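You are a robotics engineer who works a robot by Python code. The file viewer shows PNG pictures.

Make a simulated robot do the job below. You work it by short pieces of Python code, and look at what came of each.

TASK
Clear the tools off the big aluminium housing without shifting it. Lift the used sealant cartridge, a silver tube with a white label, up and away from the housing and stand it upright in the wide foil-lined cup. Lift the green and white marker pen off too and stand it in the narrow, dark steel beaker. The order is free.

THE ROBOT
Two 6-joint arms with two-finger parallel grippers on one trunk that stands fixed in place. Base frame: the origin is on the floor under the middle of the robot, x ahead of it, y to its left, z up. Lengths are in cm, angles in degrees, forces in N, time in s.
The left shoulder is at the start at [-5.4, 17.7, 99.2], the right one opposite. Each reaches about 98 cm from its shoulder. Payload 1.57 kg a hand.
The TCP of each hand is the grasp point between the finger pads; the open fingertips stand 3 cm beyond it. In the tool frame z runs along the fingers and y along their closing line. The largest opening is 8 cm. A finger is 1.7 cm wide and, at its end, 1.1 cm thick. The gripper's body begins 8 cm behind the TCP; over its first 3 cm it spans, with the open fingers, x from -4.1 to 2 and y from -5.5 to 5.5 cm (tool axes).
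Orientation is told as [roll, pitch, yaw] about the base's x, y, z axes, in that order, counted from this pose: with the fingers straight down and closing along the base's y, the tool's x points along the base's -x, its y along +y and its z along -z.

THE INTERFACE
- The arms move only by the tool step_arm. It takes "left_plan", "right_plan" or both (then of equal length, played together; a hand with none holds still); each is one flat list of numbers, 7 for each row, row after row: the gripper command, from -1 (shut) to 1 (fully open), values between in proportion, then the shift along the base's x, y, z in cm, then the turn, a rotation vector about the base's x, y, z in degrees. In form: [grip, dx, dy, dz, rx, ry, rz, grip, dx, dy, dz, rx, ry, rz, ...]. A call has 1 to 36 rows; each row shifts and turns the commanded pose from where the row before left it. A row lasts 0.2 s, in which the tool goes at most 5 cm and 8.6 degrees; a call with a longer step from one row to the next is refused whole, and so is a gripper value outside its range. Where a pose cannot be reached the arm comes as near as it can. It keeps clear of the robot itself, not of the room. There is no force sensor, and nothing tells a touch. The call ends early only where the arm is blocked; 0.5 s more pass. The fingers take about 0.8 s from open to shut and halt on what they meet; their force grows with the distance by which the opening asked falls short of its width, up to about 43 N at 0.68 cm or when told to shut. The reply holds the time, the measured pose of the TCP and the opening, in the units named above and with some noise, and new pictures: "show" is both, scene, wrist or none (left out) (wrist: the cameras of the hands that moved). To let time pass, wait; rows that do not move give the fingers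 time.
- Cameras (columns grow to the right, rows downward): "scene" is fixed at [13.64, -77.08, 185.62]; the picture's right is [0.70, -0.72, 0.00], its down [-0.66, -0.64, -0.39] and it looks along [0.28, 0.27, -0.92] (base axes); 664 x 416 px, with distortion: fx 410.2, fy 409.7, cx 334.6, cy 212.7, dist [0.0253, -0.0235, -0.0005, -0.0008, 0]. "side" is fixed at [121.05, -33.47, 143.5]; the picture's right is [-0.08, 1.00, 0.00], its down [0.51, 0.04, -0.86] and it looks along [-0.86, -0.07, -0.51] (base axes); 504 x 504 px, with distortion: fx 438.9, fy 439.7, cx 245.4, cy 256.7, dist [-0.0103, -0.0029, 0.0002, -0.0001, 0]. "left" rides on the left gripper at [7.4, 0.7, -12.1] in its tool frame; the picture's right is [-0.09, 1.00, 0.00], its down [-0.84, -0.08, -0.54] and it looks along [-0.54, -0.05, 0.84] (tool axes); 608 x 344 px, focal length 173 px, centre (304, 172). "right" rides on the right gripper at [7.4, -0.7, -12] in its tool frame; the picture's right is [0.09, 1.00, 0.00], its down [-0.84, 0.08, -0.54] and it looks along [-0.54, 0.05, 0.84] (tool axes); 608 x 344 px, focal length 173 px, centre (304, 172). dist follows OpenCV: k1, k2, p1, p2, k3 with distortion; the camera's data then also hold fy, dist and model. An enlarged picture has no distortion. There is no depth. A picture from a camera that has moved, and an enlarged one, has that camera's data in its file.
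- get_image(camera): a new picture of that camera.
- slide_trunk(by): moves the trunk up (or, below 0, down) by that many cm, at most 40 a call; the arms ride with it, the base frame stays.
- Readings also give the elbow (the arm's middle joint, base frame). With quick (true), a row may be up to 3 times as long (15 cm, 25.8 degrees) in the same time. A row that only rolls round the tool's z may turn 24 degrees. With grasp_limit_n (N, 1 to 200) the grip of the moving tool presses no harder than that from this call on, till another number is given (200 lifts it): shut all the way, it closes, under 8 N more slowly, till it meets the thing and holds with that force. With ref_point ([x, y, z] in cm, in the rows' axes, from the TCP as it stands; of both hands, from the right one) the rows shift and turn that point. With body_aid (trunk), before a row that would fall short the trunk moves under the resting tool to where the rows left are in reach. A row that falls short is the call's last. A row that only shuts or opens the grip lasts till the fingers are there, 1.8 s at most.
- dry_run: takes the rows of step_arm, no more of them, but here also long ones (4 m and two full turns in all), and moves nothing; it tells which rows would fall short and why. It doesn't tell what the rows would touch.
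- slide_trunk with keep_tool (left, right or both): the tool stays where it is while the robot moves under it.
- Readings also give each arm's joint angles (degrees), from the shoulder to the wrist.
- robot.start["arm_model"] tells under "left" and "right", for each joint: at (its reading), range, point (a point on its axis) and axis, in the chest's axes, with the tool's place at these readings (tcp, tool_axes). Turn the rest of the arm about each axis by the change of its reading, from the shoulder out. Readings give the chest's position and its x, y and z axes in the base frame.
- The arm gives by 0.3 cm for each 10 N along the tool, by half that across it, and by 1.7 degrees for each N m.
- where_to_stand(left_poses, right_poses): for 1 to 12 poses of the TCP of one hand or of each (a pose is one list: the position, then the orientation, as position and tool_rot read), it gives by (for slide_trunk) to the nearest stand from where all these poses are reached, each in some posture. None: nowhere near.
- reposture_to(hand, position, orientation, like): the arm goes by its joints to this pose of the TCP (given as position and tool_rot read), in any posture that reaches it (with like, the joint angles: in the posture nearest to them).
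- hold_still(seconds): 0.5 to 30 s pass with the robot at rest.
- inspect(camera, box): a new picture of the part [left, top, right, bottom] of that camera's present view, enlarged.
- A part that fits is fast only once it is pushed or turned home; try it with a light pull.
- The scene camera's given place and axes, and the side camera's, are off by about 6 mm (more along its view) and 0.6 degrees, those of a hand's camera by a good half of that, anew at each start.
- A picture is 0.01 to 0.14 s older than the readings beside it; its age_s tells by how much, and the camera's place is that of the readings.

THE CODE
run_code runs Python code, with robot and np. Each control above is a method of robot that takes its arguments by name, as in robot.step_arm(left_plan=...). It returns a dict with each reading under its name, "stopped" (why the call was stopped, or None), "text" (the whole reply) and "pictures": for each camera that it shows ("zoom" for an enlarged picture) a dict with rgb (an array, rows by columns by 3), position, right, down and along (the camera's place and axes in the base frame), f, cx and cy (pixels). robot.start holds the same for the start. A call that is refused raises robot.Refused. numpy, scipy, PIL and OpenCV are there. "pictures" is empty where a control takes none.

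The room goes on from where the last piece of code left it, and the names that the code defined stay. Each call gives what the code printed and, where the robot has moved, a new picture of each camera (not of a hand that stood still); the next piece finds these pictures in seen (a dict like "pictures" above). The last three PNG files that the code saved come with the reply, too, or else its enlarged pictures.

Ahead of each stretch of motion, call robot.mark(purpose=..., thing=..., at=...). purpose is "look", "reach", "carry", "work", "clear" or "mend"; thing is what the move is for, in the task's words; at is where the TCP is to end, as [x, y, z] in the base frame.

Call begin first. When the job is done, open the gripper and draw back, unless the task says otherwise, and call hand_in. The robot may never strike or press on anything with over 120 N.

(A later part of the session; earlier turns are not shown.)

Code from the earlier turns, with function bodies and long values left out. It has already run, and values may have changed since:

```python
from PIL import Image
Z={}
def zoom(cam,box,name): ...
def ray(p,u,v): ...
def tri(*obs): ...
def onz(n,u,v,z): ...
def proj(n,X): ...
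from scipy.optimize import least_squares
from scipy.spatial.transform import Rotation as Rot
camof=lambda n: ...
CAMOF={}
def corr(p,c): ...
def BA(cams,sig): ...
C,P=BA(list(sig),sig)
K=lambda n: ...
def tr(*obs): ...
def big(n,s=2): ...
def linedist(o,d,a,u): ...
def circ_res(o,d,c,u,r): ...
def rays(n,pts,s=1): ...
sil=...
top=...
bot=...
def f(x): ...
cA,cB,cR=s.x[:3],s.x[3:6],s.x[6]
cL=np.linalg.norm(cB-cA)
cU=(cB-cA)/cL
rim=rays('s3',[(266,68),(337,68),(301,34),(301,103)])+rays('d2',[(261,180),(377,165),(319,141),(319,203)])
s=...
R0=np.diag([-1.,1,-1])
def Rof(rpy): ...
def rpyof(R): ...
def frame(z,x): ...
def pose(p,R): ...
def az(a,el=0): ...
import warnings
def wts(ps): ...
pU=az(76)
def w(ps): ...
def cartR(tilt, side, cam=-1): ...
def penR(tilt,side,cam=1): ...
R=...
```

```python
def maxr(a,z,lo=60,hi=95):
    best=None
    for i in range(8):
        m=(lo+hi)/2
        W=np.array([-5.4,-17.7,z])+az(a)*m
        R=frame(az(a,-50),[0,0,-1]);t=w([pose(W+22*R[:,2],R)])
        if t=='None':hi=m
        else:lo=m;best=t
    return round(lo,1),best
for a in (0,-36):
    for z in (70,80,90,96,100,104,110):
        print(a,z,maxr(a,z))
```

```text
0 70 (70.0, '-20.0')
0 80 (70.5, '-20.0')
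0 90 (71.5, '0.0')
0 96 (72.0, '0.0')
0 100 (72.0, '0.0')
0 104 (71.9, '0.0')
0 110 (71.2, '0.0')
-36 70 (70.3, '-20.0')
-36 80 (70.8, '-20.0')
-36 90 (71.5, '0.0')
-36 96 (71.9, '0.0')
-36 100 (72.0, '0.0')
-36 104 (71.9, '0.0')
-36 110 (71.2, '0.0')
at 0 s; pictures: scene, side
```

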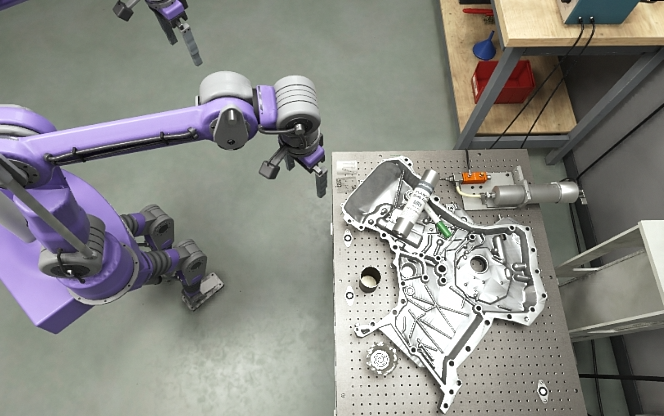

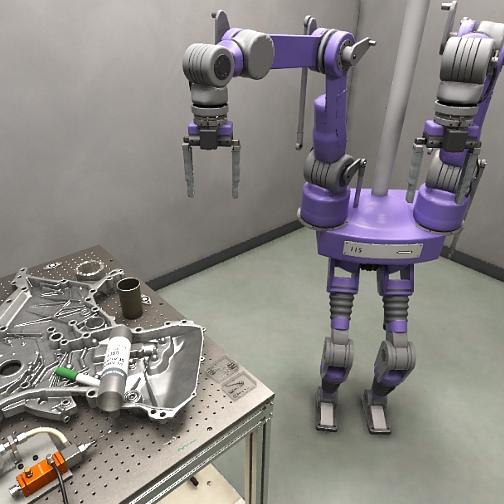

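```python
CH=np.array(robot.start['chest position']);CA=np.array(robot.start['chest axes']).T
def ik(p,R):
    pc=CA.T@(np.array(p)-CH);Rc=CA.T@R
    W=pc-22*Rc[:,2]-[3,-17.66,0]
    a=np.arctan2(W[1],W[0]);r=np.hypot(W[0],W[1])-10;h=W[2];d=np.hypot(r,h)
    L1,L2=34.33,31.68
    c=np.clip((L1*L1+d*d-L2*L2)/(2*L1*d),-1,1);j2=np.arctan2(r,h)-np.arccos(c)
    e=np.array([r,h])-L1*np.array([np.sin(j2),np.cos(j2)]);j4=np.arctan2(e[0],e[1])
    Ra=Rot.from_rotvec([0,0,a]).as_matrix().T@Rc
    z=Ra[:,2];j6=np.arccos(z[0]);j5=np.arctan2(z[1],-z[2])
    M=Rot.from_rotvec([j5,0,0]).as_matrix()@Rot.from_rotvec([0,j6,0]).as_matrix()
    x=M.T@Ra[:,0];j7=np.arctan2(x[1],-x[2])
    return np.round(np.degrees([-a,j2,j4,j5,j6,j7]),1),round(d+10,1)
S=robot.start
p0=np.array(S['right_position']);Rs=Rof(S['right_tool_rot'])
print(ik(p0,Rs),S['right_joint angles'])
def rowto(pa,Ra,pb,Rb,g=1): return [g]+list(np.array(pb)-pa)+list(np.degrees(Rot.from_matrix(Rb@Ra.T).as_rotvec()))
for m in (71.5,72.5,73.5,75):
    W=np.array([-5.4,-17.7,100])+az(-36)*m
    R=frame(az(-36,-55),[0,0,-1]);g=W+22*R[:,2]
    print(m,ik(g,R));print(robot.dry_run(right_plan=rowto(p0,Rs,g,R))['text'])
```

```text
(array([ 36.7,  10.6,  79.4,   4.8,  83.6, -37. ]), np.float64(64.5)) [36.7, 10.4, 0.0, 79.6, 4.9, 83.5, -37.0]
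71.5 (array([ 36.4,  61.8, 103.3,   5.3,  48.4,  -0.8]), np.float64(71.7))
every row is in reach
72.5 (array([ 36.4,  64.3, 100.6,   5.3,  48.4,  -0.8]), np.float64(72.7))
every row is in reach
73.5 (array([36.4, 67.3, 97.5,  5.3, 48.4, -0.8]), np.float64(73.7))
every row is in reach
75 (array([36.4, 73.3, 90.9,  5.3, 48.4, -0.8]), np.float64(75.2))
every row is in reach
at 0 s; pictures: scene, side
```

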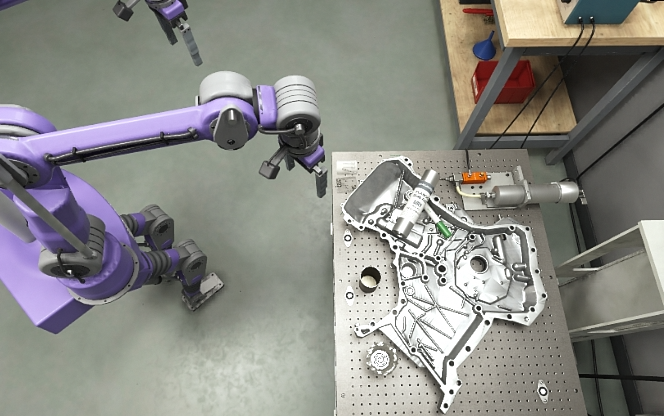

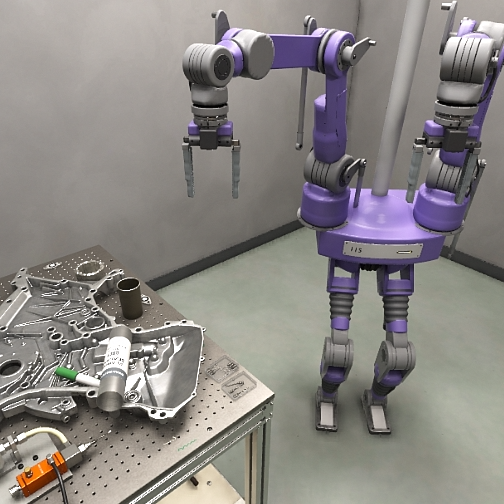

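```python
for m in (75.4,75.8,76.5,78):
    W=np.array([-5.4,-17.7,100])+az(-36)*m
    R=frame(az(-36,-55),[0,0,-1]);g=W+22*R[:,2]
    print(m,ik(g,R));print(robot.dry_run(right_plan=rowto(p0,Rs,g,R))['text'])
for s_ in (9,10,11,12):
  for side in (0,10,20,30):
    out=[]
    for tilt in (-10,0,10,20,30):
        R=cartR(tilt,side);g=cA+cU*s_-R[:,2]*1.5
        out.append(float(ik(g,R)[1]))
    print('cart s',s_,'side',side,out)
for g0 in ([62.0,-72.7,80.3],[62.7,-70,80.3],[63.2,-68,80.3],[63.9,-65.3,80.3]):
  for side in (10,20,25,30,35,40):
    out=[]
    for tilt in (0,10,20,30,45):
        R=penR(tilt,side);g=np.array(g0)-R[:,2]*2.3
        out.append(float(ik(g,R)[1]))
    print('pen',g0,'side',side,out)
```

```text
75.4 (array([36.4, 75.9, 88.1,  5.3, 48.4, -0.8]), np.float64(75.6))
every row is in reach
75.8 (array([36.4, 81.8, 81.8,  5.3, 48.4, -0.8]), np.float64(76.0))
every row is in reach
76.5 (array([36.4, 81.8, 81.8,  5.3, 48.4, -0.8]), np.float64(76.7))
right hand would fall short: row 1 (row 1: the arm is stretched; short by 1.1 cm and 1.0 degrees; the last pose is in reach with the trunk moved by 5.0 cm; with body_aid the robot looks for a place from which the rows are in reach)
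78 (array([36.4, 81.9, 81.9,  5.3, 48.4, -0.8]), np.float64(78.2))
right hand would fall short: row 1 (row 1: the arm is stretched; short by 3.8 cm and 4.0 degrees; the last pose is in reach with the trunk moved by 5.0 cm; with body_aid the robot looks for a place from which the rows are in reach)
cart s 9 side 0 [81.6, 78.9, 76.2, 73.7, 71.5]
cart s 9 side 10 [78.7, 75.8, 73.1, 70.7, 68.6]
cart s 9 side 20 [76.1, 73.0, 70.2, 67.8, 65.9]
cart s 9 side 30 [73.6, 70.4, 67.6, 65.2, 63.5]
cart s 10 side 0 [82.3, 79.5, 76.8, 74.3, 72.1]
cart s 10 side 10 [79.5, 76.5, 73.8, 71.3, 69.2]
cart s 10 side 20 [76.8, 73.7, 70.9, 68.5, 66.5]
cart s 10 side 30 [74.4, 71.2, 68.3, 65.9, 64.1]
cart s 11 side 0 [83.0, 80.2, 77.5, 74.9, 72.7]
cart s 11 side 10 [80.2, 77.2, 74.5, 71.9, 69.8]
cart s 11 side 20 [77.5, 74.4, 71.6, 69.1, 67.2]
cart s 11 side 30 [75.2, 71.9, 69.0, 66.6, 64.8]
cart s 12 side 0 [83.7, 80.9, 78.1, 75.6, 73.3]
cart s 12 side 10 [80.9, 77.9, 75.1, 72.6, 70.4]
cart s 12 side 20 [78.3, 75.2, 72.3, 69.8, 67.8]
cart s 12 side 30 [76.0, 72.7, 69.8, 67.3, 65.4]
pen [62.0, -72.7, 80.3] side 10 [83.6, 81.9, 80.4, 79.4, 78.5]
pen [62.0, -72.7, 80.3] side 20 [79.9, 78.2, 76.8, 76.0, 75.7]
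pen [62.0, -72.7, 80.3] side 25 [78.1, 76.4, 75.1, 74.3, 74.4]
pen [62.0, -72.7, 80.3] side 30 [76.4, 74.6, 73.4, 72.8, 73.2]
pen [62.0, -72.7, 80.3] side 35 [74.8, 73.0, 71.8, 71.4, 72.0]
pen [62.0, -72.7, 80.3] side 40 [73.4, 71.5, 70.4, 70.0, 70.9]
pen [62.7, -70, 80.3] side 10 [82.5, 80.8, 79.5, 78.5, 77.9]
pen [62.7, -70, 80.3] side 20 [78.7, 77.0, 75.8, 75.1, 75.1]
pen [62.7, -70, 80.3] side 25 [76.9, 75.2, 74.1, 73.5, 73.7]
pen [62.7, -70, 80.3] side 30 [75.2, 73.5, 72.4, 71.9, 72.5]
pen [62.7, -70, 80.3] side 35 [73.5, 71.8, 70.8, 70.4, 71.3]
pen [62.7, -70, 80.3] side 40 [72.0, 70.3, 69.3, 69.1, 70.2]
pen [63.2, -68, 80.3] side 10 [81.6, 80.1, 78.9, 78.0, 77.4]
pen [63.2, -68, 80.3] side 20 [77.8, 76.3, 75.2, 74.5, 74.6]
pen [63.2, -68, 80.3] side 25 [76.0, 74.4, 73.4, 72.9, 73.3]
pen [63.2, -68, 80.3] side 30 [74.2, 72.7, 71.7, 71.3, 72.0]
pen [63.2, -68, 80.3] side 35 [72.6, 71.0, 70.1, 69.8, 70.8]
pen [63.2, -68, 80.3] side 40 [71.1, 69.5, 68.6, 68.5, 69.7]
pen [63.9, -65.3, 80.3] side 10 [80.6, 79.2, 78.1, 77.3, 77.0]
pen [63.9, -65.3, 80.3] side 20 [76.7, 75.3, 74.3, 73.9, 74.1]
pen [63.9, -65.3, 80.3] side 25 [74.9, 73.5, 72.5, 72.2, 72.8]
pen [63.9, -65.3, 80.3] side 30 [73.1, 71.7, 70.8, 70.6, 71.5]
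pen [63.9, -65.3, 80.3] side 35 [71.4, 70.0, 69.2, 69.1, 70.3]
pen [63.9, -65.3, 80.3] side 40 [69.9, 68.4, 67.7, 67.7, 69.2]
at 0 s; pictures: scene, side
```

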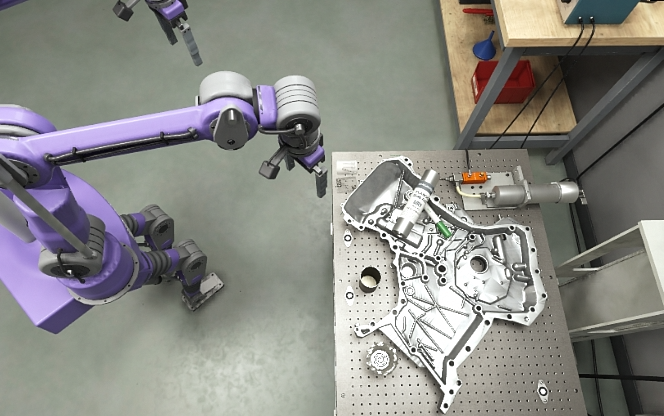

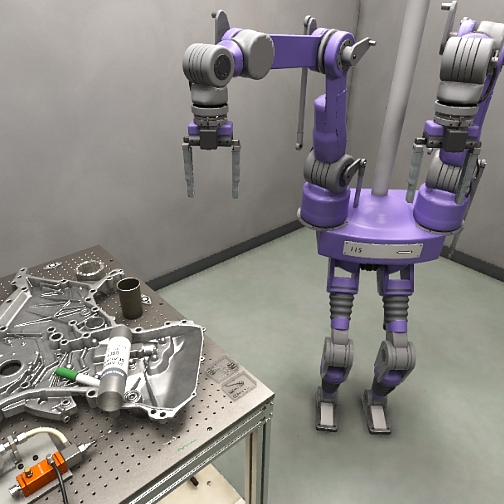

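```python
for a in (-36,0,-70):
  for z in (104,):
    for m in (78,79,80,81,82,84):
        W=np.array([-5.4,-17.7,z])+az(a)*m
        R=frame(az(a,-60),[0,0,-1]);g=W+22*R[:,2]
        print(a,z,m,robot.dry_run(right_plan=rowto(p0,Rs,g,R))['text'][60:230])
```

```text
-36 104 78 hed; short by 4.4 cm and 4.0 degrees; the last pose is in reach with the trunk moved by 5.0 cm; with body_aid the robot looks for a place from which the rows are in reach
-36 104 79 hed; short by 6.2 cm and 6.0 degrees; no clear posture reaches the last pose from here; with body_aid the robot looks for a place from which the rows are in reach)
-36 104 80 hed; short by 8.2 cm and 8.0 degrees; no clear posture reaches the last pose from here; with body_aid the robot looks for a place from which the rows are in reach)
-36 104 81 hed; short by 9.8 cm and 10.0 degrees; no clear posture reaches the last pose from here; with body_aid the robot looks for a place from which the rows are in reach)
-36 104 82 hed; short by 11.6 cm and 11.0 degrees; no clear posture reaches the last pose from here; with body_aid the robot looks for a place from which the rows are in reach)
-36 104 84 hed; short by 14.9 cm and 14.0 degrees; no clear posture reaches the last pose from here; with body_aid the robot looks for a place from which the rows are in reach)
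0 104 78 hed; short by 4.5 cm and 2.0 degrees; the last pose is in reach with the trunk moved by 5.0 cm; with body_aid the robot looks for a place from which the rows are in reach
0 104 79 hed; short by 6.3 cm and 3.0 degrees; the last pose is in reach with the trunk moved by 5.0 cm; with body_aid the robot looks for a place from which the rows are in reach
0 104 80 hed; short by 8.1 cm and 4.0 degrees; no clear posture reaches the last pose from here; with body_aid the robot looks for a place from which the rows are in reach)
0 104 81 hed; short by 9.7 cm and 4.0 degrees; no clear posture reaches the last pose from here; with body_aid the robot looks for a place from which the rows are in reach)
0 104 82 hed; short by 11.7 cm and 6.0 degrees; no clear posture reaches the last pose from here; with body_aid the robot looks for a place from which the rows are in reach)
0 104 84 hed; short by 15.0 cm and 7.0 degrees; no clear posture reaches the last pose from here; with body_aid the robot looks for a place from which the rows are in reach)
-70 104 78 hed; short by 3.8 cm and 5.0 degrees; no clear posture reaches the last pose from here; it does with the tool turned by [-28.0, -10.0, 0.0] degrees about the base axes; w
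-70 104 79 hed; short by 5.7 cm and 7.0 degrees; no clear posture reaches the last pose from here; with body_aid the robot looks for a place from which the rows are in reach)
-70 104 80 hed; short by 7.3 cm and 9.0 degrees; no clear posture reaches the last pose from here; with body_aid the robot looks for a place from which the rows are in reach)
-70 104 81 hed; short by 8.9 cm and 10.0 degrees; no clear posture reaches the last pose from here; with body_aid the robot looks for a place from which the rows are in reach)
-70 104 82 hed; short by 10.7 cm and 12.0 degrees; no clear posture reaches the last pose from here; with body_aid the robot looks for a place from which the rows are in reach)
-70 104 84 hed; short by 14.1 cm and 16.0 degrees; no clear posture reaches the last pose from here; with body_aid the robot looks for a place from which the rows are in reach)
at 0 s; pictures: scene, side
```

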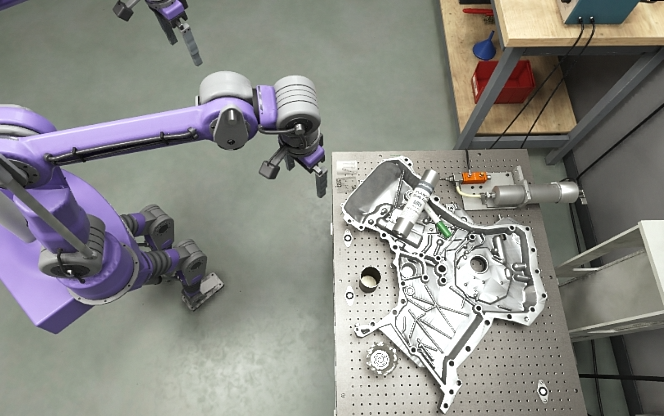

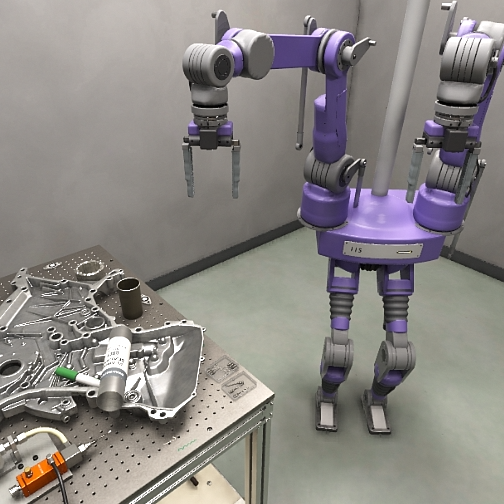

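```python
print('ring boss',tr(('s2',266,158),('d1',414,391),('l1',506,194)))
print('ball by pen',tr(('s2',335,282),('d1',247,302)))
print('small ball',tr(('s2',358,321),('d1',198,283)))
print('ball2',tr(('s2',400,380),('d1',114,248)))
print('rib end',tr(('s2',214,218),('d1',453,294)))
print('post',tr(('s2',177,275),('d1',455,167)))
print('tail',onz(K('l1'),470,206,80.2),onz(K('l1'),470,206,79.7))
zoom('side',[70,252,112,294],'d3')
zoom('scene',[412,190,462,240],'s6')
zoom('side',[52,355,112,415],'d4')
```

```text
ring boss (array([ 64.79, -58.99,  78.2 ]), [0.22, 0.2, 0.23])
ball by pen (array([ 61.23, -67.15,  78.52]), [0.02, 0.02])
small ball (array([ 60.26, -69.69,  78.42]), [0.03, 0.03])
ball2 (array([ 58.92, -73.82,  78.78]), [0.04, 0.04])
rib end (array([ 59.6 , -59.03,  77.92]), [0.0, 0.0])
post (array([ 54.33, -60.19,  80.06]), [0.01, 0.01])
tail [ 64.4  -61.09  80.2 ] [ 64.75 -61.75  79.7 ]
d3 {'position': array([121.05, -33.47, 143.5 ]), 'right': array([-0.0806,  0.9967,  0.    ]), 'down': array([ 0.5113,  0.0413, -0.8584]), 'along': array([-0.8556, -0.0692, -0.513 ]), 'f': 5250.0, 'cx': 2101.4, 'cy': 57.1, 'age_s': 0.079, 'rgb': (504, 504, 3)}
s6 {'position': array([ 13.64, -77.08, 185.62]), 'right': array([ 0.6984, -0.7157,  0.    ]), 'down': array([-0.6603, -0.6444, -0.3856]), 'along': array([ 0.276 ,  0.2693, -0.9227]), 'f': 3405.9, 'cx': -517.4, 'cy': 188.1, 'age_s': 0.086, 'rgb': (415, 664, 3)}
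d4 {'position': array([121.05, -33.47, 143.5 ]), 'right': array([-0.0806,  0.9967,  0.    ]), 'down': array([ 0.5113,  0.0413, -0.8584]), 'along': array([-0.8556, -0.0692, -0.513 ]), 'f': 3656.2, 'cx': 1616.4, 'cy': -817.3, 'age_s': 0.079, 'rgb': (504, 504, 3)}
at 0 s; pictures: d3.png, s6.png, d4.png
```

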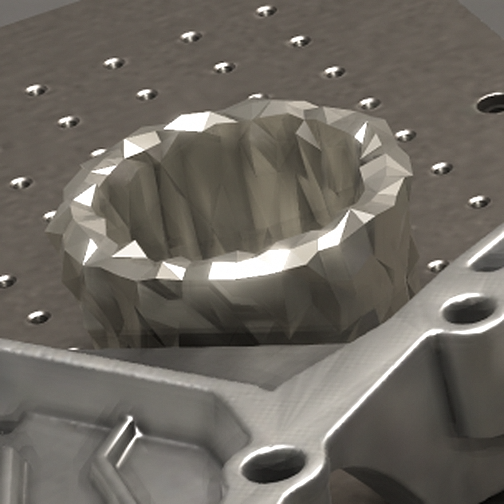

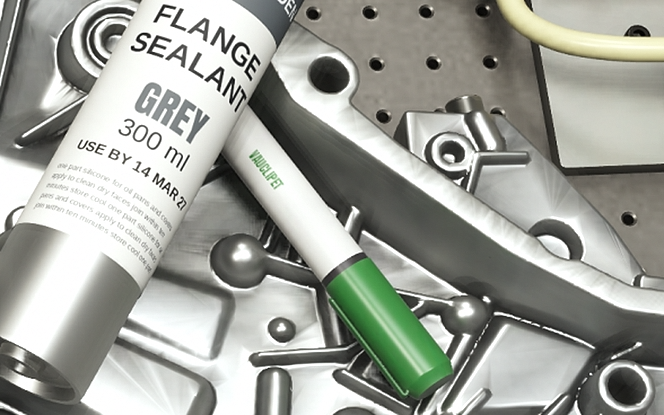

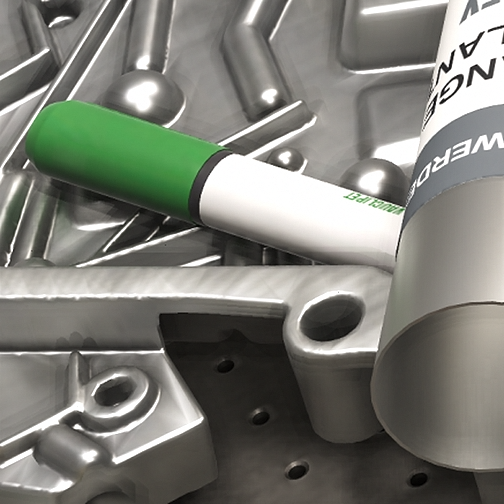

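```python
from scipy.interpolate import CubicSpline, PchipInterpolator
from scipy.spatial.transform import Slerp, RotationSpline
rimc=rays('d3',[(95,208),(364,170),(235,255),(240,122),(130,160),(320,232)])+rays('s5',[(255,200),(452,200),(345,88),(340,298)])
s=least_squares(lambda x:[circ_res(o,d,x[:3],np.array([0,0,1.]),x[3]) for o,d in rimc],[25.3,-82,81,3.1],diff_step=1e-4);print('cup',s.x.round(2),np.round(s.fun,2))
def path(wps,vmax=3.2,wmax=6.0,ease=2.0):
    # wps: list of (p,R); smooth path through them, rows paced with ease in/out
    Pp=np.array([w_[0] for w_ in wps],float);Rr=Rot.from_matrix([w_[1] for w_ in wps])
    seg=[max(np.linalg.norm(Pp[i+1]-Pp[i])/vmax,np.degrees((Rr[i+1]*Rr[i].inv()).magnitude())/wmax,1e-3) for i in range(len(wps)-1)]
    T=np.concatenate([[0],np.cumsum(seg)])
    sp=PchipInterpolator(T,Pp) if len(wps)>2 else (lambda t:Pp[0]+np.outer(t/T[-1],Pp[1]-Pp[0]))
    rv=(Rr*Rr[0].inv()).as_rotvec()
    rs=PchipInterpolator(T,rv) if len(wps)>2 else (lambda t:np.outer(t/T[-1],rv[1]))
    t=np.linspace(0,T[-1],2000);X=sp(t);Q=Rot.from_rotvec(rs(t))*Rr[0]
    ds=np.maximum(np.linalg.norm(np.diff(X,axis=0),axis=1)/vmax,np.degrees((Q[1:]*Q[:-1].inv()).magnitude())/wmax)
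    L=np.concatenate([[0],np.cumsum(ds)]);n=int(np.ceil(L[-1]+ease))
    k=np.arange(n)+.5;v=np.minimum(1,np.minimum(k,n-k)/ease);c=np.cumsum(v)/v.sum()*L[-1]
    tt=np.interp(c,L,t);return list(zip(sp(tt),(Rot.from_rotvec(rs(tt))*Rr[0]).as_matrix()))
def rows(start,ps,g):
    g=np.broadcast_to(g,len(ps));out=[];pa,Ra=start
    for (pb,Rb),gi in zip(ps,g):
        out+=rowto(pa,Ra,pb,Rb,float(gi));pa,Ra=pb,Rb
    return [float(x) for x in out]
sG=11.2;dG=1.2
Rg=cartR(3,24);pg=cA+cU*sG-Rg[:,2]*dG
pre=pg-Rg[:,2]*7
print('grasp',pg.round(2),rpyof(Rg).round(1),ik(pg,Rg),ik(pre,Rg))
cmd=(p0.copy(),Rof([0,0,0]))
uT=Rg.T@cU;bT=Rg.T@(cA-pg)
def placeR(a,uT):
    # hand heading a, held axis uT vertical
    e3=uT/np.linalg.norm(uT);e1=np.array([0,0,1.])-e3*e3[2];e1/=np.linalg.norm(e1);Tm=np.column_stack([e1,np.cross(e3,e1),e3])
    f1=az(a);f3=np.array([0,0,1.]);return np.column_stack([f1,np.cross(f3,f1),f3])@Tm.T
for a in (-25,-35,-45,-55):
    Rp=placeR(a,uT);pp=np.array([25.3,-82,76.4])-Rp@bT
    print(a,pp.round(1),ik(pp,Rp),ik(pp+[0,0,9],Rp),'cam',(pp+Rp@[7.4,-.7,-12]).round(1))
ps=path([cmd,(pre,Rg)])
print(len(ps),robot.dry_run(right_plan=rows(cmd,ps,1))['text'])
for p,R in ps:print(p.round(1),ik(p,R))
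```

```text
cup [ 25.53 -82.07  81.01   2.87] [0.07 0.06 0.05 0.06 0.01 0.11 0.11 0.05 0.04 0.02]
grasp [ 62.39 -61.69  84.13] [-24.2  -8.7  14.5] (array([ 30.5,  60.2,  96.4,  -8.5,  60.4, -39.2]), np.float64(72.7)) (array([ 29.7,  49.8,  94.7,  -9. ,  60.5, -38.4]), np.float64(71.0))
-25 [ 24.2 -81.5  87.5] (array([ 78.1,  61.8, 150.6, 103. ,  53.4, -94.3]), np.float64(57.2)) (array([ 79.4,  49.2, 141.8, 102.8,  54.6, -94. ]), np.float64(55.6)) cam [ 13.4 -77.2  79.5]
-35 [ 24.3 -81.3  87.5] (array([ 75.2,  59.1, 155. , 104.9,  40.6, -96.7]), np.float64(54.3)) (array([ 76.5,  45.8, 145.5, 104.5,  41.9, -96.2]), np.float64(52.6)) cam [ 14.4 -75.2  79.5]
-45 [ 24.5 -81.2  87.5] (array([  71.5,   57.1,  158.1,  109.4,   27.2, -101.6]), np.float64(52.0)) (array([  72.9,   43.1,  148. ,  108.6,   28.5, -100.6]), np.float64(50.3)) cam [ 15.8 -73.4  79.5]
-55 [ 24.6 -81.   87.5] (array([  67.1,   55.5,  159.7,  123.9,   13.8, -116.4]), np.float64(50.6)) (array([  68.5,   41.2,  149.2,  121. ,   15. , -113.4]), np.float64(48.8)) cam [ 17.4 -71.9  79.5]
13 every row is in reach
[ 38.2 -46.3 110.6] (array([ 36.5,  11.2,  80. ,   4.6,  82.9, -37. ]), np.float64(64.5))
[ 39.8 -47.2 109.2] (array([ 35.8,  13.2,  81.8,   3.7,  81.3, -37. ]), np.float64(64.5))
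[ 41.9 -48.4 107.3] (array([ 34.9,  16.1,  84.1,   2.5,  79.2, -37.1]), np.float64(64.7))
[ 44.  -49.6 105.4] (array([ 34.1,  19.1,  86.2,   1.3,  77.1, -37.2]), np.float64(65.0))
[ 46.1 -50.8 103.6] (array([ 33.4,  22.3,  88.1,   0.1,  75. , -37.3]), np.float64(65.4))
[ 48.2 -52.  101.7] (array([ 32.7,  25.6,  89.9,  -1.2,  72.9, -37.4]), np.float64(65.9))
[ 50.3 -53.2  99.8] (array([ 32.1,  29.1,  91.5,  -2.4,  70.8, -37.6]), np.float64(66.5))
[ 52.4 -54.4  97.9] (array([ 31.5,  32.8,  92.8,  -3.7,  68.7, -37.7]), np.float64(67.2))
[ 54.5 -55.6  96.1] (array([ 31. ,  36.7,  93.8,  -5. ,  66.7, -37.9]), np.float64(68.0))
[ 56.6 -56.8  94.2] (array([ 30.5,  40.8,  94.5,  -6.3,  64.6, -38. ]), np.float64(68.9))
[ 58.7 -58.   92.3] (array([ 30.1,  45.1,  94.8,  -7.6,  62.5, -38.2]), np.float64(69.9))
[ 60.2 -58.9  90.9] (array([ 29.8,  48.6,  94.8,  -8.6,  61. , -38.3]), np.float64(70.7))
[ 60.7 -59.2  90.4] (array([ 29.7,  49.8,  94.7,  -9. ,  60.5, -38.4]), np.float64(71.0))
at 0 s; pictures: scene, side
```

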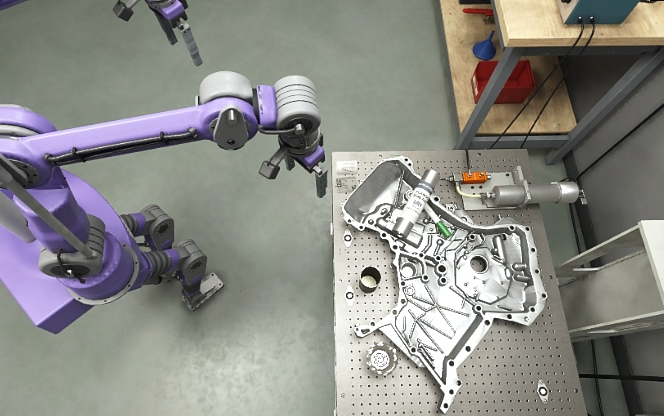

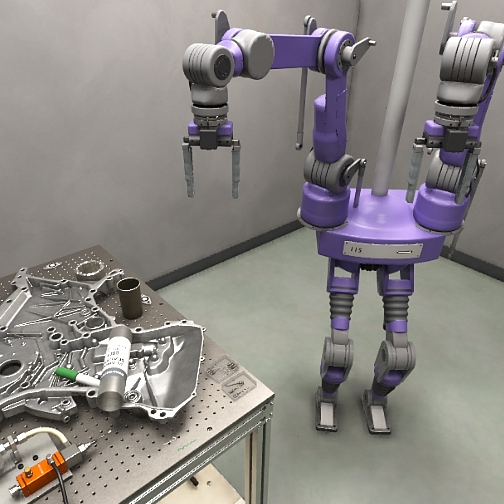

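```python
last={}
def go(ps,g,**kw):
    global cmd,last,CH,CA
    r=robot.step_arm(right_plan=rows(cmd,ps,g),**kw)
    last=r
    if r['stopped']: print('STOPPED',r['text'])
    cmd=(np.array(ps[-1][0]),np.array(ps[-1][1]))
    p=np.array(r['right_position']);R=Rof(r['right_tool_rot'])
    if 'chest position' in r: CH=np.array(r['chest position']);CA=np.array(r['chest axes']).T
    print('t',r['t'],'pos',p,'err',(p-cmd[0]).round(2),'rot err',np.degrees(Rot.from_matrix(R@cmd[1].T).as_rotvec()).round(2),'gap',r['right_finger_gap'],r['right_joint angles'],CH)
    return r
robot.mark(purpose='reach',thing='sealant cartridge',at=[float(v) for v in pg])
r=go(ps,np.linspace(1,0.75,len(ps)))
CAMOF['w1']='right1'
zoom('right',[154,40,454,260],'w1')
```

```text
t 3.2 pos [ 60.84 -59.19  90.42] err [ 0.09 -0.03 -0.02] rot err [ 0.11  0.19 -0.13] gap 7.02 [29.7, 49.9, 0.0, 94.5, -9.0, 60.7, -38.3] [-8.470e+00  7.000e-02  9.971e+01]
w1 {'position': array([ 51.16, -57.38, 100.57]), 'right': array([-0.2552,  0.8737, -0.4142]), 'down': array([0.6635, 0.4699, 0.5822]), 'along': array([ 0.7034, -0.1262, -0.6996]), 'f': 270.5, 'cx': 304.0, 'cy': 206.4, 'age_s': 0.071, 'rgb': (344, 608, 3)}
at 3 s; pictures: scene, right, side, w1.png
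```

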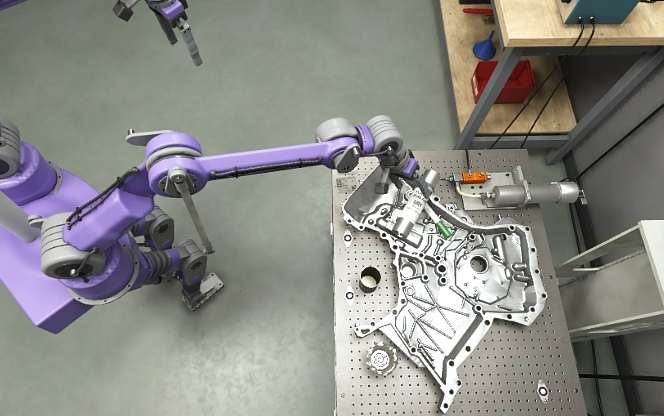

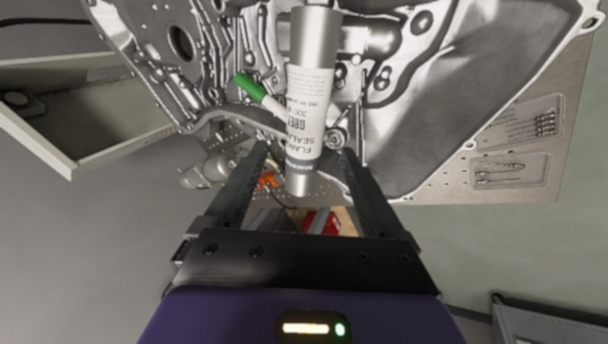

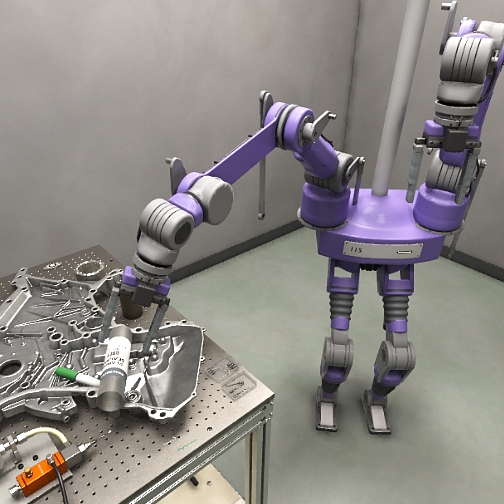

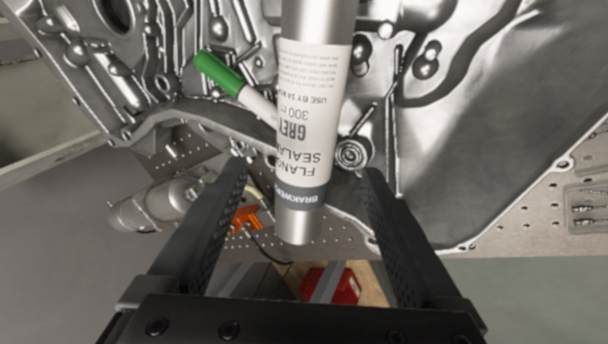

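```python
import cv2
def cyl_overlay(p,cyls,pts=(),s=2,name='ov.png'):
    im=cv2.resize(p['rgb'],None,fx=s,fy=s,interpolation=cv2.INTER_CUBIC).copy()
    for a,b,r in cyls:
        a=np.array(a,float);b=np.array(b,float);u=b-a;u/=np.linalg.norm(u)
        e1=np.cross(u,[.3,.5,.1]);e1/=np.linalg.norm(e1);e2=np.cross(u,e1);t=np.linspace(0,2*np.pi,50)
        for c in(a,b):
            for q in proj(p,c+r*(np.outer(np.cos(t),e1)+np.outer(np.sin(t),e2))):cv2.circle(im,tuple(int(round((x+.5)*s-.5)) for x in q),1,(255,0,0),-1)
        v=p['position']-a;v=v-u*(v@u);D=np.linalg.norm(v);v/=D;n=np.cross(u,v);k=r/D
        for sg in(1,-1):
            o=r*(v*k+sg*n*np.sqrt(1-k*k))
            for q in proj(p,np.linspace(a,b,25)+o):cv2.circle(im,tuple(int(round((x+.5)*s-.5)) for x in q),1,(255,0,0),-1)
    for X in pts:
        q=proj(p,X);cv2.drawMarker(im,tuple(int(round((x+.5)*s-.5)) for x in q),(0,200,255),cv2.MARKER_CROSS,10,1)
    Image.fromarray(im).save(name)
Z['w0']=seen['right'];CAMOF['w0']='right1'
def tips(p,R,gap): return [p+R@[sx*.85,sy*gap/2,3] for sx in(1,-1) for sy in(1,-1)]
pm=np.array(last['right_position']);Rm=Rof(last['right_tool_rot'])
cyl_overlay(Z['w0'],[(cA,cB,cR)],list(P.values())+tips(pm,Rm,7),name='a.png')
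zoom('side',[80,270,190,380],'d5')
cyl_overlay(K('d5'),[(cA,cB,cR)],list(P.values())+tips(pm,Rm,7),name='b.png')
import os;os.remove('d5.png')
```

```text
d5 {'position': array([121.05, -33.47, 143.5 ]), 'right': array([-0.0806,  0.9967,  0.    ]), 'down': array([ 0.5113,  0.0413, -0.8584]), 'along': array([-0.8556, -0.0692, -0.513 ]), 'f': 2005.8, 'cx': 757.3, 'cy': -60.3, 'age_s': 0.065, 'rgb': (504, 504, 3)}
at 3 s; pictures: a.png, b.png
```

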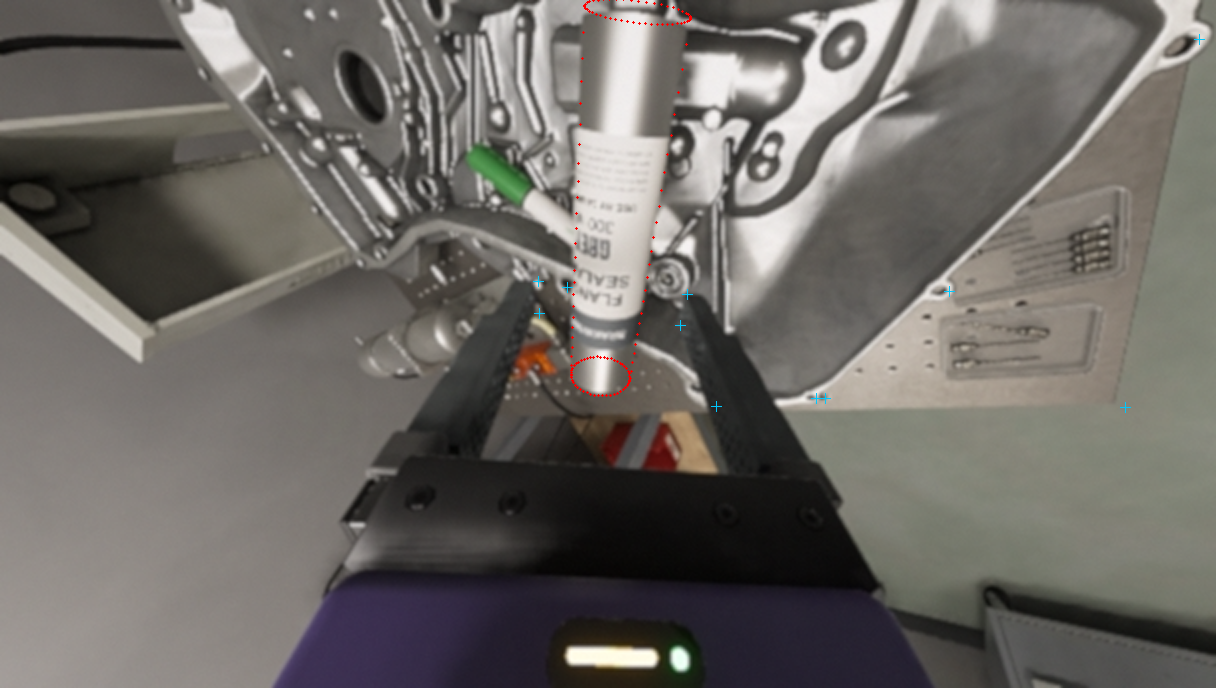

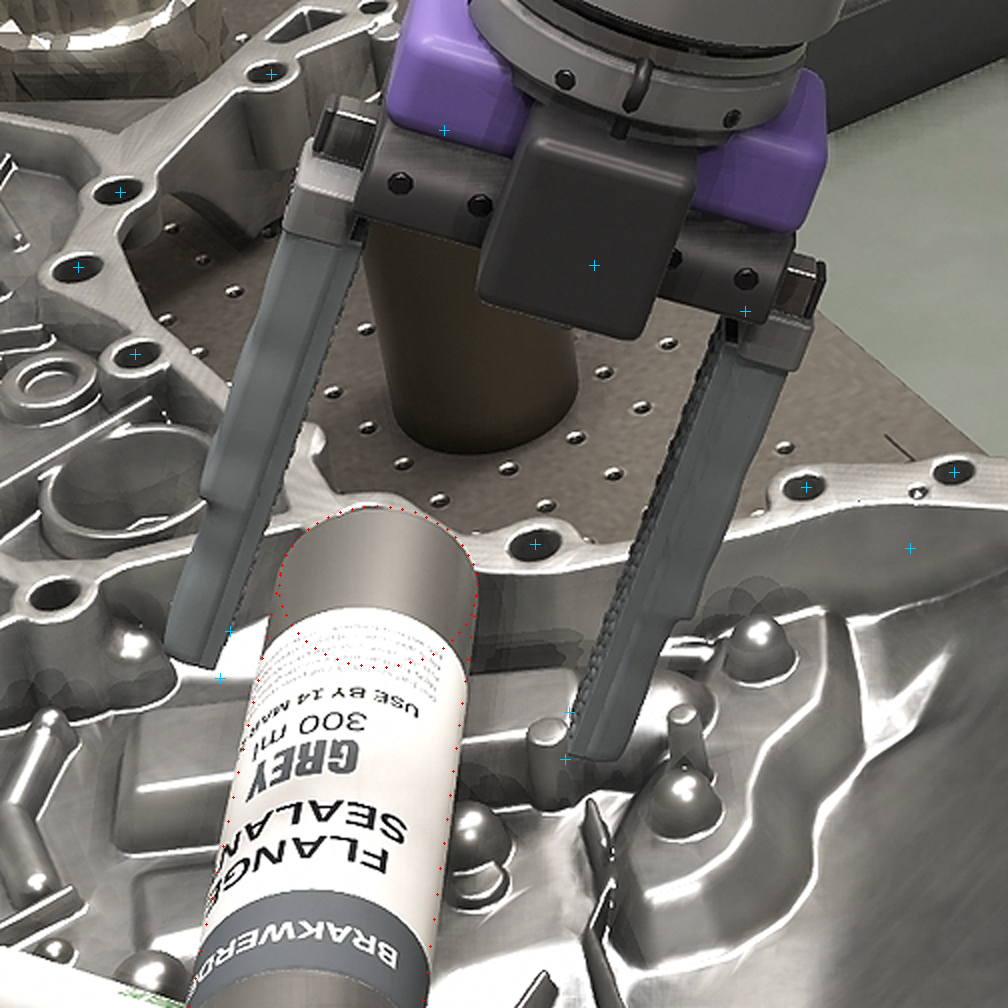

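```python
robot.mark(purpose='reach',thing='sealant cartridge',at=[float(v) for v in pg])
ps=path([cmd,(pg,Rg)],vmax=1.8)
n=len(ps)
r=go(ps+[ps[-1]]*2,list(np.linspace(.75,.6,n))+[.6,-1],grasp_limit_n=25)
zoom('side',[80,310,180,410],'d6')
```

```text
t 6.0 pos [ 62.46 -61.72  84.1 ] err [ 0.07 -0.03 -0.03] rot err [ 0.01  0.17 -0.05] gap 4.47 [30.5, 60.3, 0.0, 96.4, -8.6, 60.6, -39.1] [-8.47e+00  7.00e-02  9.97e+01]
d6 {'position': array([121.05, -33.47, 143.5 ]), 'right': array([-0.0806,  0.9967,  0.    ]), 'down': array([ 0.5113,  0.0413, -0.8584]), 'along': array([-0.8556, -0.0692, -0.513 ]), 'f': 2203.4, 'cx': 832.2, 'cy': -266.7, 'age_s': 0.094, 'rgb': (504, 504, 3)}
at 6 s; pictures: scene, right, side, d6.png
```

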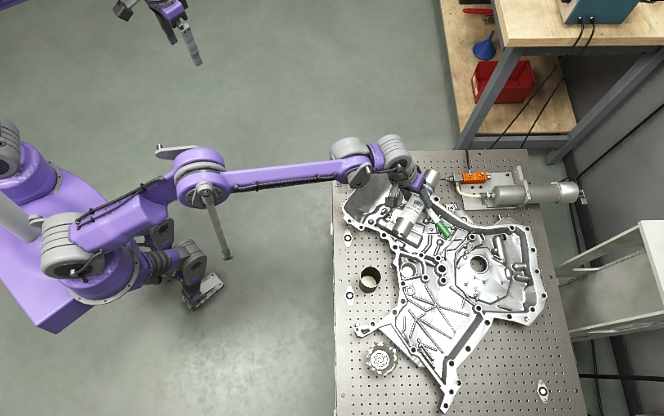

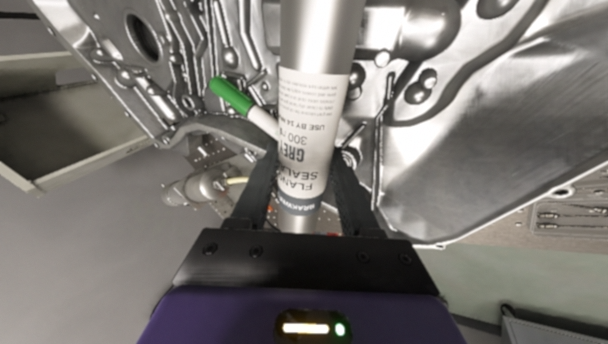

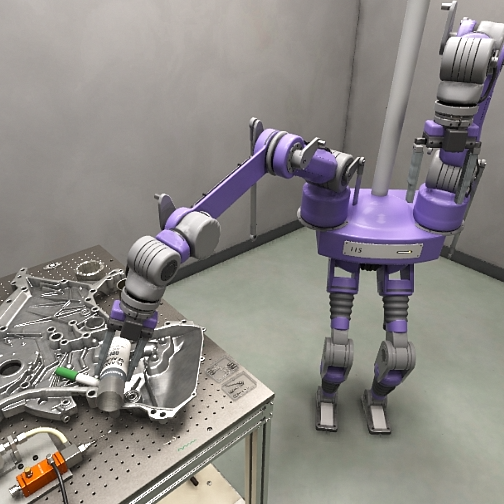

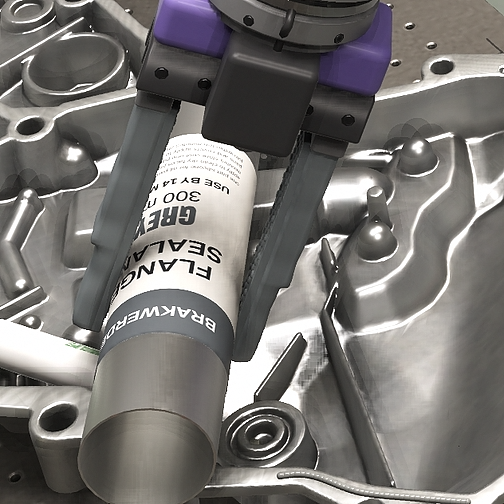

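```python
Z['wg']=seen['right']
cup=np.array([25.5,-82.07,81.0])
Rp=placeR(-38,uT)
hov=np.array([cup[0],cup[1],83.5])-Rp@bT
sl=Slerp([0,1],Rot.from_matrix([Rg,Rp]));SR=lambda t:sl(t).as_matrix()
print('turn',np.degrees(Rot.from_matrix(Rp@Rg.T).magnitude()),hov)
wps=[cmd,(pg+[0,0,3],Rg),(pg+[-1.5,0,8.5],SR(.02)),(np.array([50,-65,100.]),SR(.35)),(np.array([34,-75,102.]),SR(.8)),(hov+[0.8,0.6,4],SR(.99)),(hov,Rp)]
psA=path(wps,vmax=3.0,wmax=6.0,ease=3)
for p,R in psA:
    print(p.round(1),ik(p,R),'bot',(p+R@bT).round(1),'cam',(p+R@[9.5,-.7,-12]).round(1))
print(len(psA),robot.dry_run(right_plan=rows(cmd,psA,-1))['text'])
```

```text
turn 87.59065939490428 [ 24.55568303 -81.33221872  94.63719685]
[ 62.4 -61.7  84.6] (array([ 30.5,  59.8,  95.8,  -8.5,  60.4, -39.3]), np.float64(72.8)) bot [ 51.8 -64.7  82.4] cam [ 50.6 -60.3  94.3]
[ 62.4 -61.7  86.1] (array([ 30.6,  59. ,  94. ,  -8.5,  60.3, -39.4]), np.float64(73.0)) bot [ 51.8 -64.7  83.9] cam [ 50.6 -60.3  95.8]
[ 62.3 -61.7  88.6] (array([ 30.8,  57.3,  91.1,  -8.3,  60.2, -39.6]), np.float64(73.2)) bot [ 51.7 -64.7  86.3] cam [ 50.4 -60.3  98.2]
[ 61.4 -61.7  91.5] (array([ 31.4,  53.5,  89.8,  -7.7,  59.4, -39.9]), np.float64(72.7)) bot [ 50.9 -64.6  89. ] cam [ 49.5 -60.3 100.9]
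[ 60.  -61.8  94. ] (array([ 32.6,  47.9,  90.9,  -6.2,  57.4, -40.2]), np.float64(71.4)) bot [ 49.5 -64.6  91.2] cam [ 47.6 -60.2 103. ]
[ 57.9 -62.3  96.1] (array([ 34.6,  41.2,  94.5,  -2.9,  53.1, -40.7]), np.float64(69.0)) bot [ 47.6 -64.9  92.3] cam [ 44.8 -60.4 103.9]
[ 55.7 -62.9  97.6] (array([ 37. ,  35.5,  98.1,   1.3,  48.5, -41.7]), np.float64(66.4)) bot [ 45.9 -65.3  92.8] cam [ 42.  -60.7 104. ]
[ 53.6 -63.7  98.7] (array([ 39.4,  31. , 101.6,   6.2,  44.2, -43.4]), np.float64(63.9)) bot [ 44.2 -65.7  92.9] cam [ 39.4 -61.1 103.8]
[ 51.5 -64.4  99.6] (array([ 42. ,  27.4, 105. ,  12. ,  40.1, -46.1]), np.float64(61.5)) bot [ 42.7 -66.3  92.9] cam [ 36.9 -61.5 103.2]
[ 49.2 -65.3 100.2] (array([ 44.9,  24.6, 108.7,  19.1,  36.6, -49.9]), np.float64(59.0)) bot [ 41.1 -67.   92.6] cam [ 34.4 -62.  102.3]
[ 46.9 -66.5 100.6] (array([ 48. ,  22.8, 112.4,  27.7,  33.7, -55.1]), np.float64(56.9)) bot [ 39.5 -67.9  92.3] cam [ 32.  -62.7 101.3]
[ 44.6 -67.9 101.1] (array([ 51.3,  21.9, 115.9,  37.6,  31.6, -61.5]), np.float64(55.1)) bot [ 38.  -69.1  92. ] cam [ 29.8 -63.7 100.2]
[ 42.2 -69.4 101.4] (array([ 54.7,  21.9, 119.4,  48.4,  30.4, -68.6]), np.float64(53.6)) bot [ 36.6 -70.5  91.8] cam [ 27.8 -64.8  99.1]
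[ 39.8 -71.  101.7] (array([ 58.1,  22.8, 122.9,  59.5,  30.2, -75.7]), np.float64(52.4)) bot [ 35.2 -72.   91.5] cam [ 25.8 -66.1  97.9]
[ 37.4 -72.7 101.9] (array([ 61.4,  24.3, 126.3,  70. ,  30.7, -82.1]), np.float64(51.6)) bot [ 33.7 -73.6  91.3] cam [ 23.9 -67.5  96.7]
[ 34.9 -74.4 102. ] (array([ 64.6,  26.3, 129.6,  79.3,  31.8, -87.3]), np.float64(51.0)) bot [ 32.3 -75.2  91.1] cam [ 22.2 -68.8  95.6]
[ 32.4 -76.  101.9] (array([ 67.5,  28.9, 132.9,  87.4,  33.2, -91.3]), np.float64(50.7)) bot [ 30.7 -76.8  90.8] cam [ 20.4 -70.2  94.4]
[ 30.  -77.6 101.3] (array([ 70.3,  32.2, 136.3,  94.2,  34.7, -94.1]), np.float64(50.7)) bot [ 29.2 -78.4  90.2] cam [ 18.8 -71.5  92.9]
[ 27.6 -79.2 100.4] (array([ 72.7,  36.1, 139.7, 100. ,  36.1, -96. ]), np.float64(50.9)) bot [ 27.7 -79.9  89.2] cam [ 17.2 -72.9  91.1]
[ 25.5 -80.6  98.9] (array([ 74.6,  40.7, 143. , 104.3,  37.3, -97.1]), np.float64(51.4)) bot [ 26.3 -81.3  87.7] cam [ 15.8 -74.1  88.9]
[ 24.8 -81.2  96.6] (array([ 75.1,  44.7, 146.1, 105.3,  37.6, -97.3]), np.float64(51.9)) bot [ 25.7 -81.9  85.5] cam [ 15.2 -74.7  86.5]
[ 24.6 -81.3  95.1] (array([ 75.1,  47. , 147.9, 105.5,  37.5, -97.4]), np.float64(52.1)) bot [ 25.5 -82.   84. ] cam [ 15.1 -74.8  85. ]
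[ 24.6 -81.3  94.6] (array([ 75. ,  47.8, 148.5, 105.6,  37.5, -97.4]), np.float64(52.2)) bot [ 25.5 -82.1  83.5] cam [ 15.1 -74.8  84.5]
23 every row is in reach
at 6 s; pictures: scene, side
```

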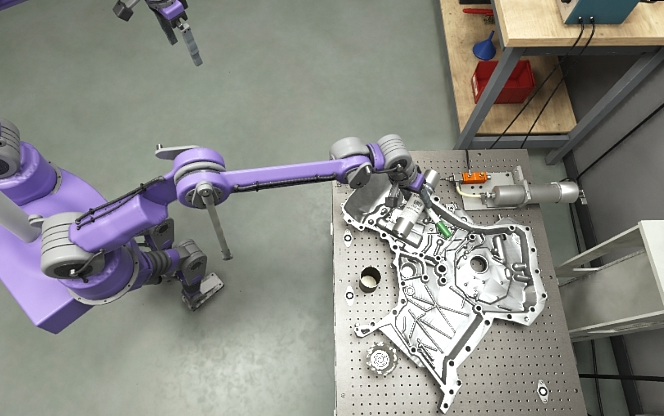

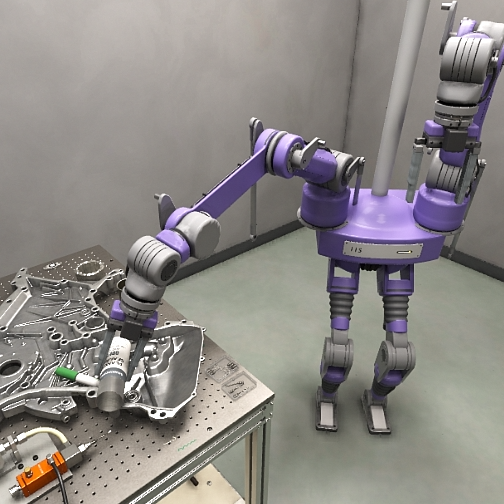

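```python
robot.mark(purpose='carry',thing='sealant cartridge',at=[float(v) for v in hov-[0,0,7]])
psA=path(wps,vmax=2.7,wmax=5.5,ease=3)
r=go(psA,-1)
zoom('side',[50,180,150,290],'d7')
zoom('scene',[345,320,425,400],'s7')
```

```text
t 11.3 pos [ 24.6  -81.44  94.43] err [ 0.04 -0.11 -0.21] rot err [ 0.14  0.14 -0.2 ] gap 4.47 [75.1, 47.7, 0.0, 148.5, 105.3, 37.3, -97.2] [-8.470e+00  5.000e-02  9.971e+01]
d7 {'position': array([121.05, -33.47, 143.5 ]), 'right': array([-0.0806,  0.9967,  0.    ]), 'down': array([ 0.5113,  0.0413, -0.8584]), 'along': array([-0.8556, -0.0692, -0.513 ]), 'f': 2008.8, 'cx': 918.5, 'cy': 351.3, 'age_s': 0.065, 'rgb': (504, 504, 3)}
s7 {'position': array([ 13.64, -77.08, 185.62]), 'right': array([ 0.6984, -0.7157,  0.    ]), 'down': array([-0.6603, -0.6444, -0.3856]), 'along': array([ 0.276 ,  0.2693, -0.9227]), 'f': 2137.0, 'cx': 69.6, 'cy': -558.7, 'age_s': 0.072, 'rgb': (415, 664, 3)}
at 11 s; pictures: scene, right, side, d7.png, s7.png
```

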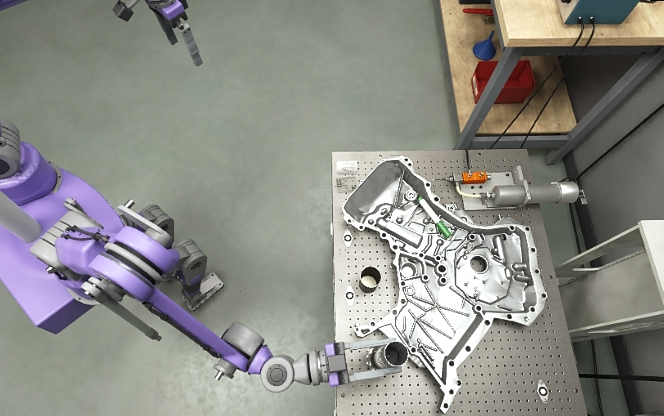

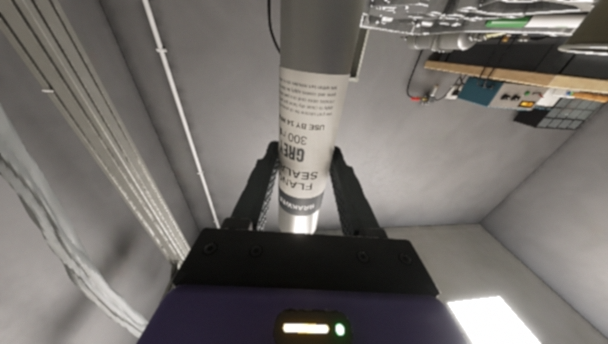

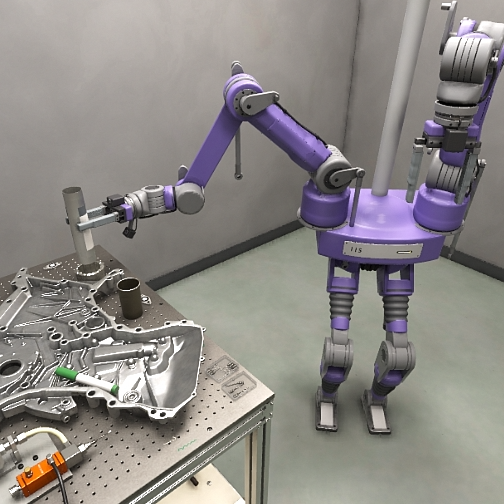

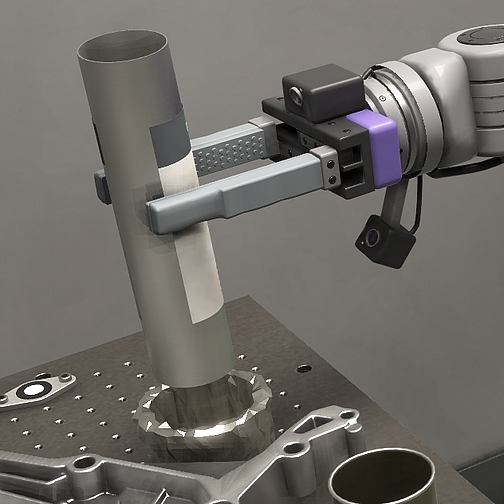

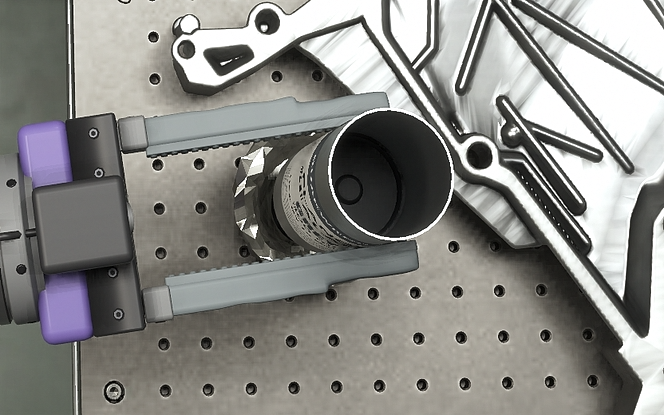

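```python
pm=np.array(last['right_position']);Rm=Rof(last['right_tool_rot'])
a_=pm+Rm@bT;b_=a_+Rm@uT*cL
print(a_.round(2),b_.round(2))
cyl_overlay(K('d7'),[(a_,b_,cR),(cup,cup-[0,0,.01],2.87)],tips(pm,Rm,4.5),name='a.png')
cyl_overlay(K('s7'),[(a_,b_,cR),(cup,cup-[0,0,.01],2.87)],tips(pm,Rm,4.5),name='b.png')
```

```text
[ 25.51 -82.15  83.29] [ 25.56 -82.2  103.2 ]
at 11 s; pictures: a.png, b.png
```

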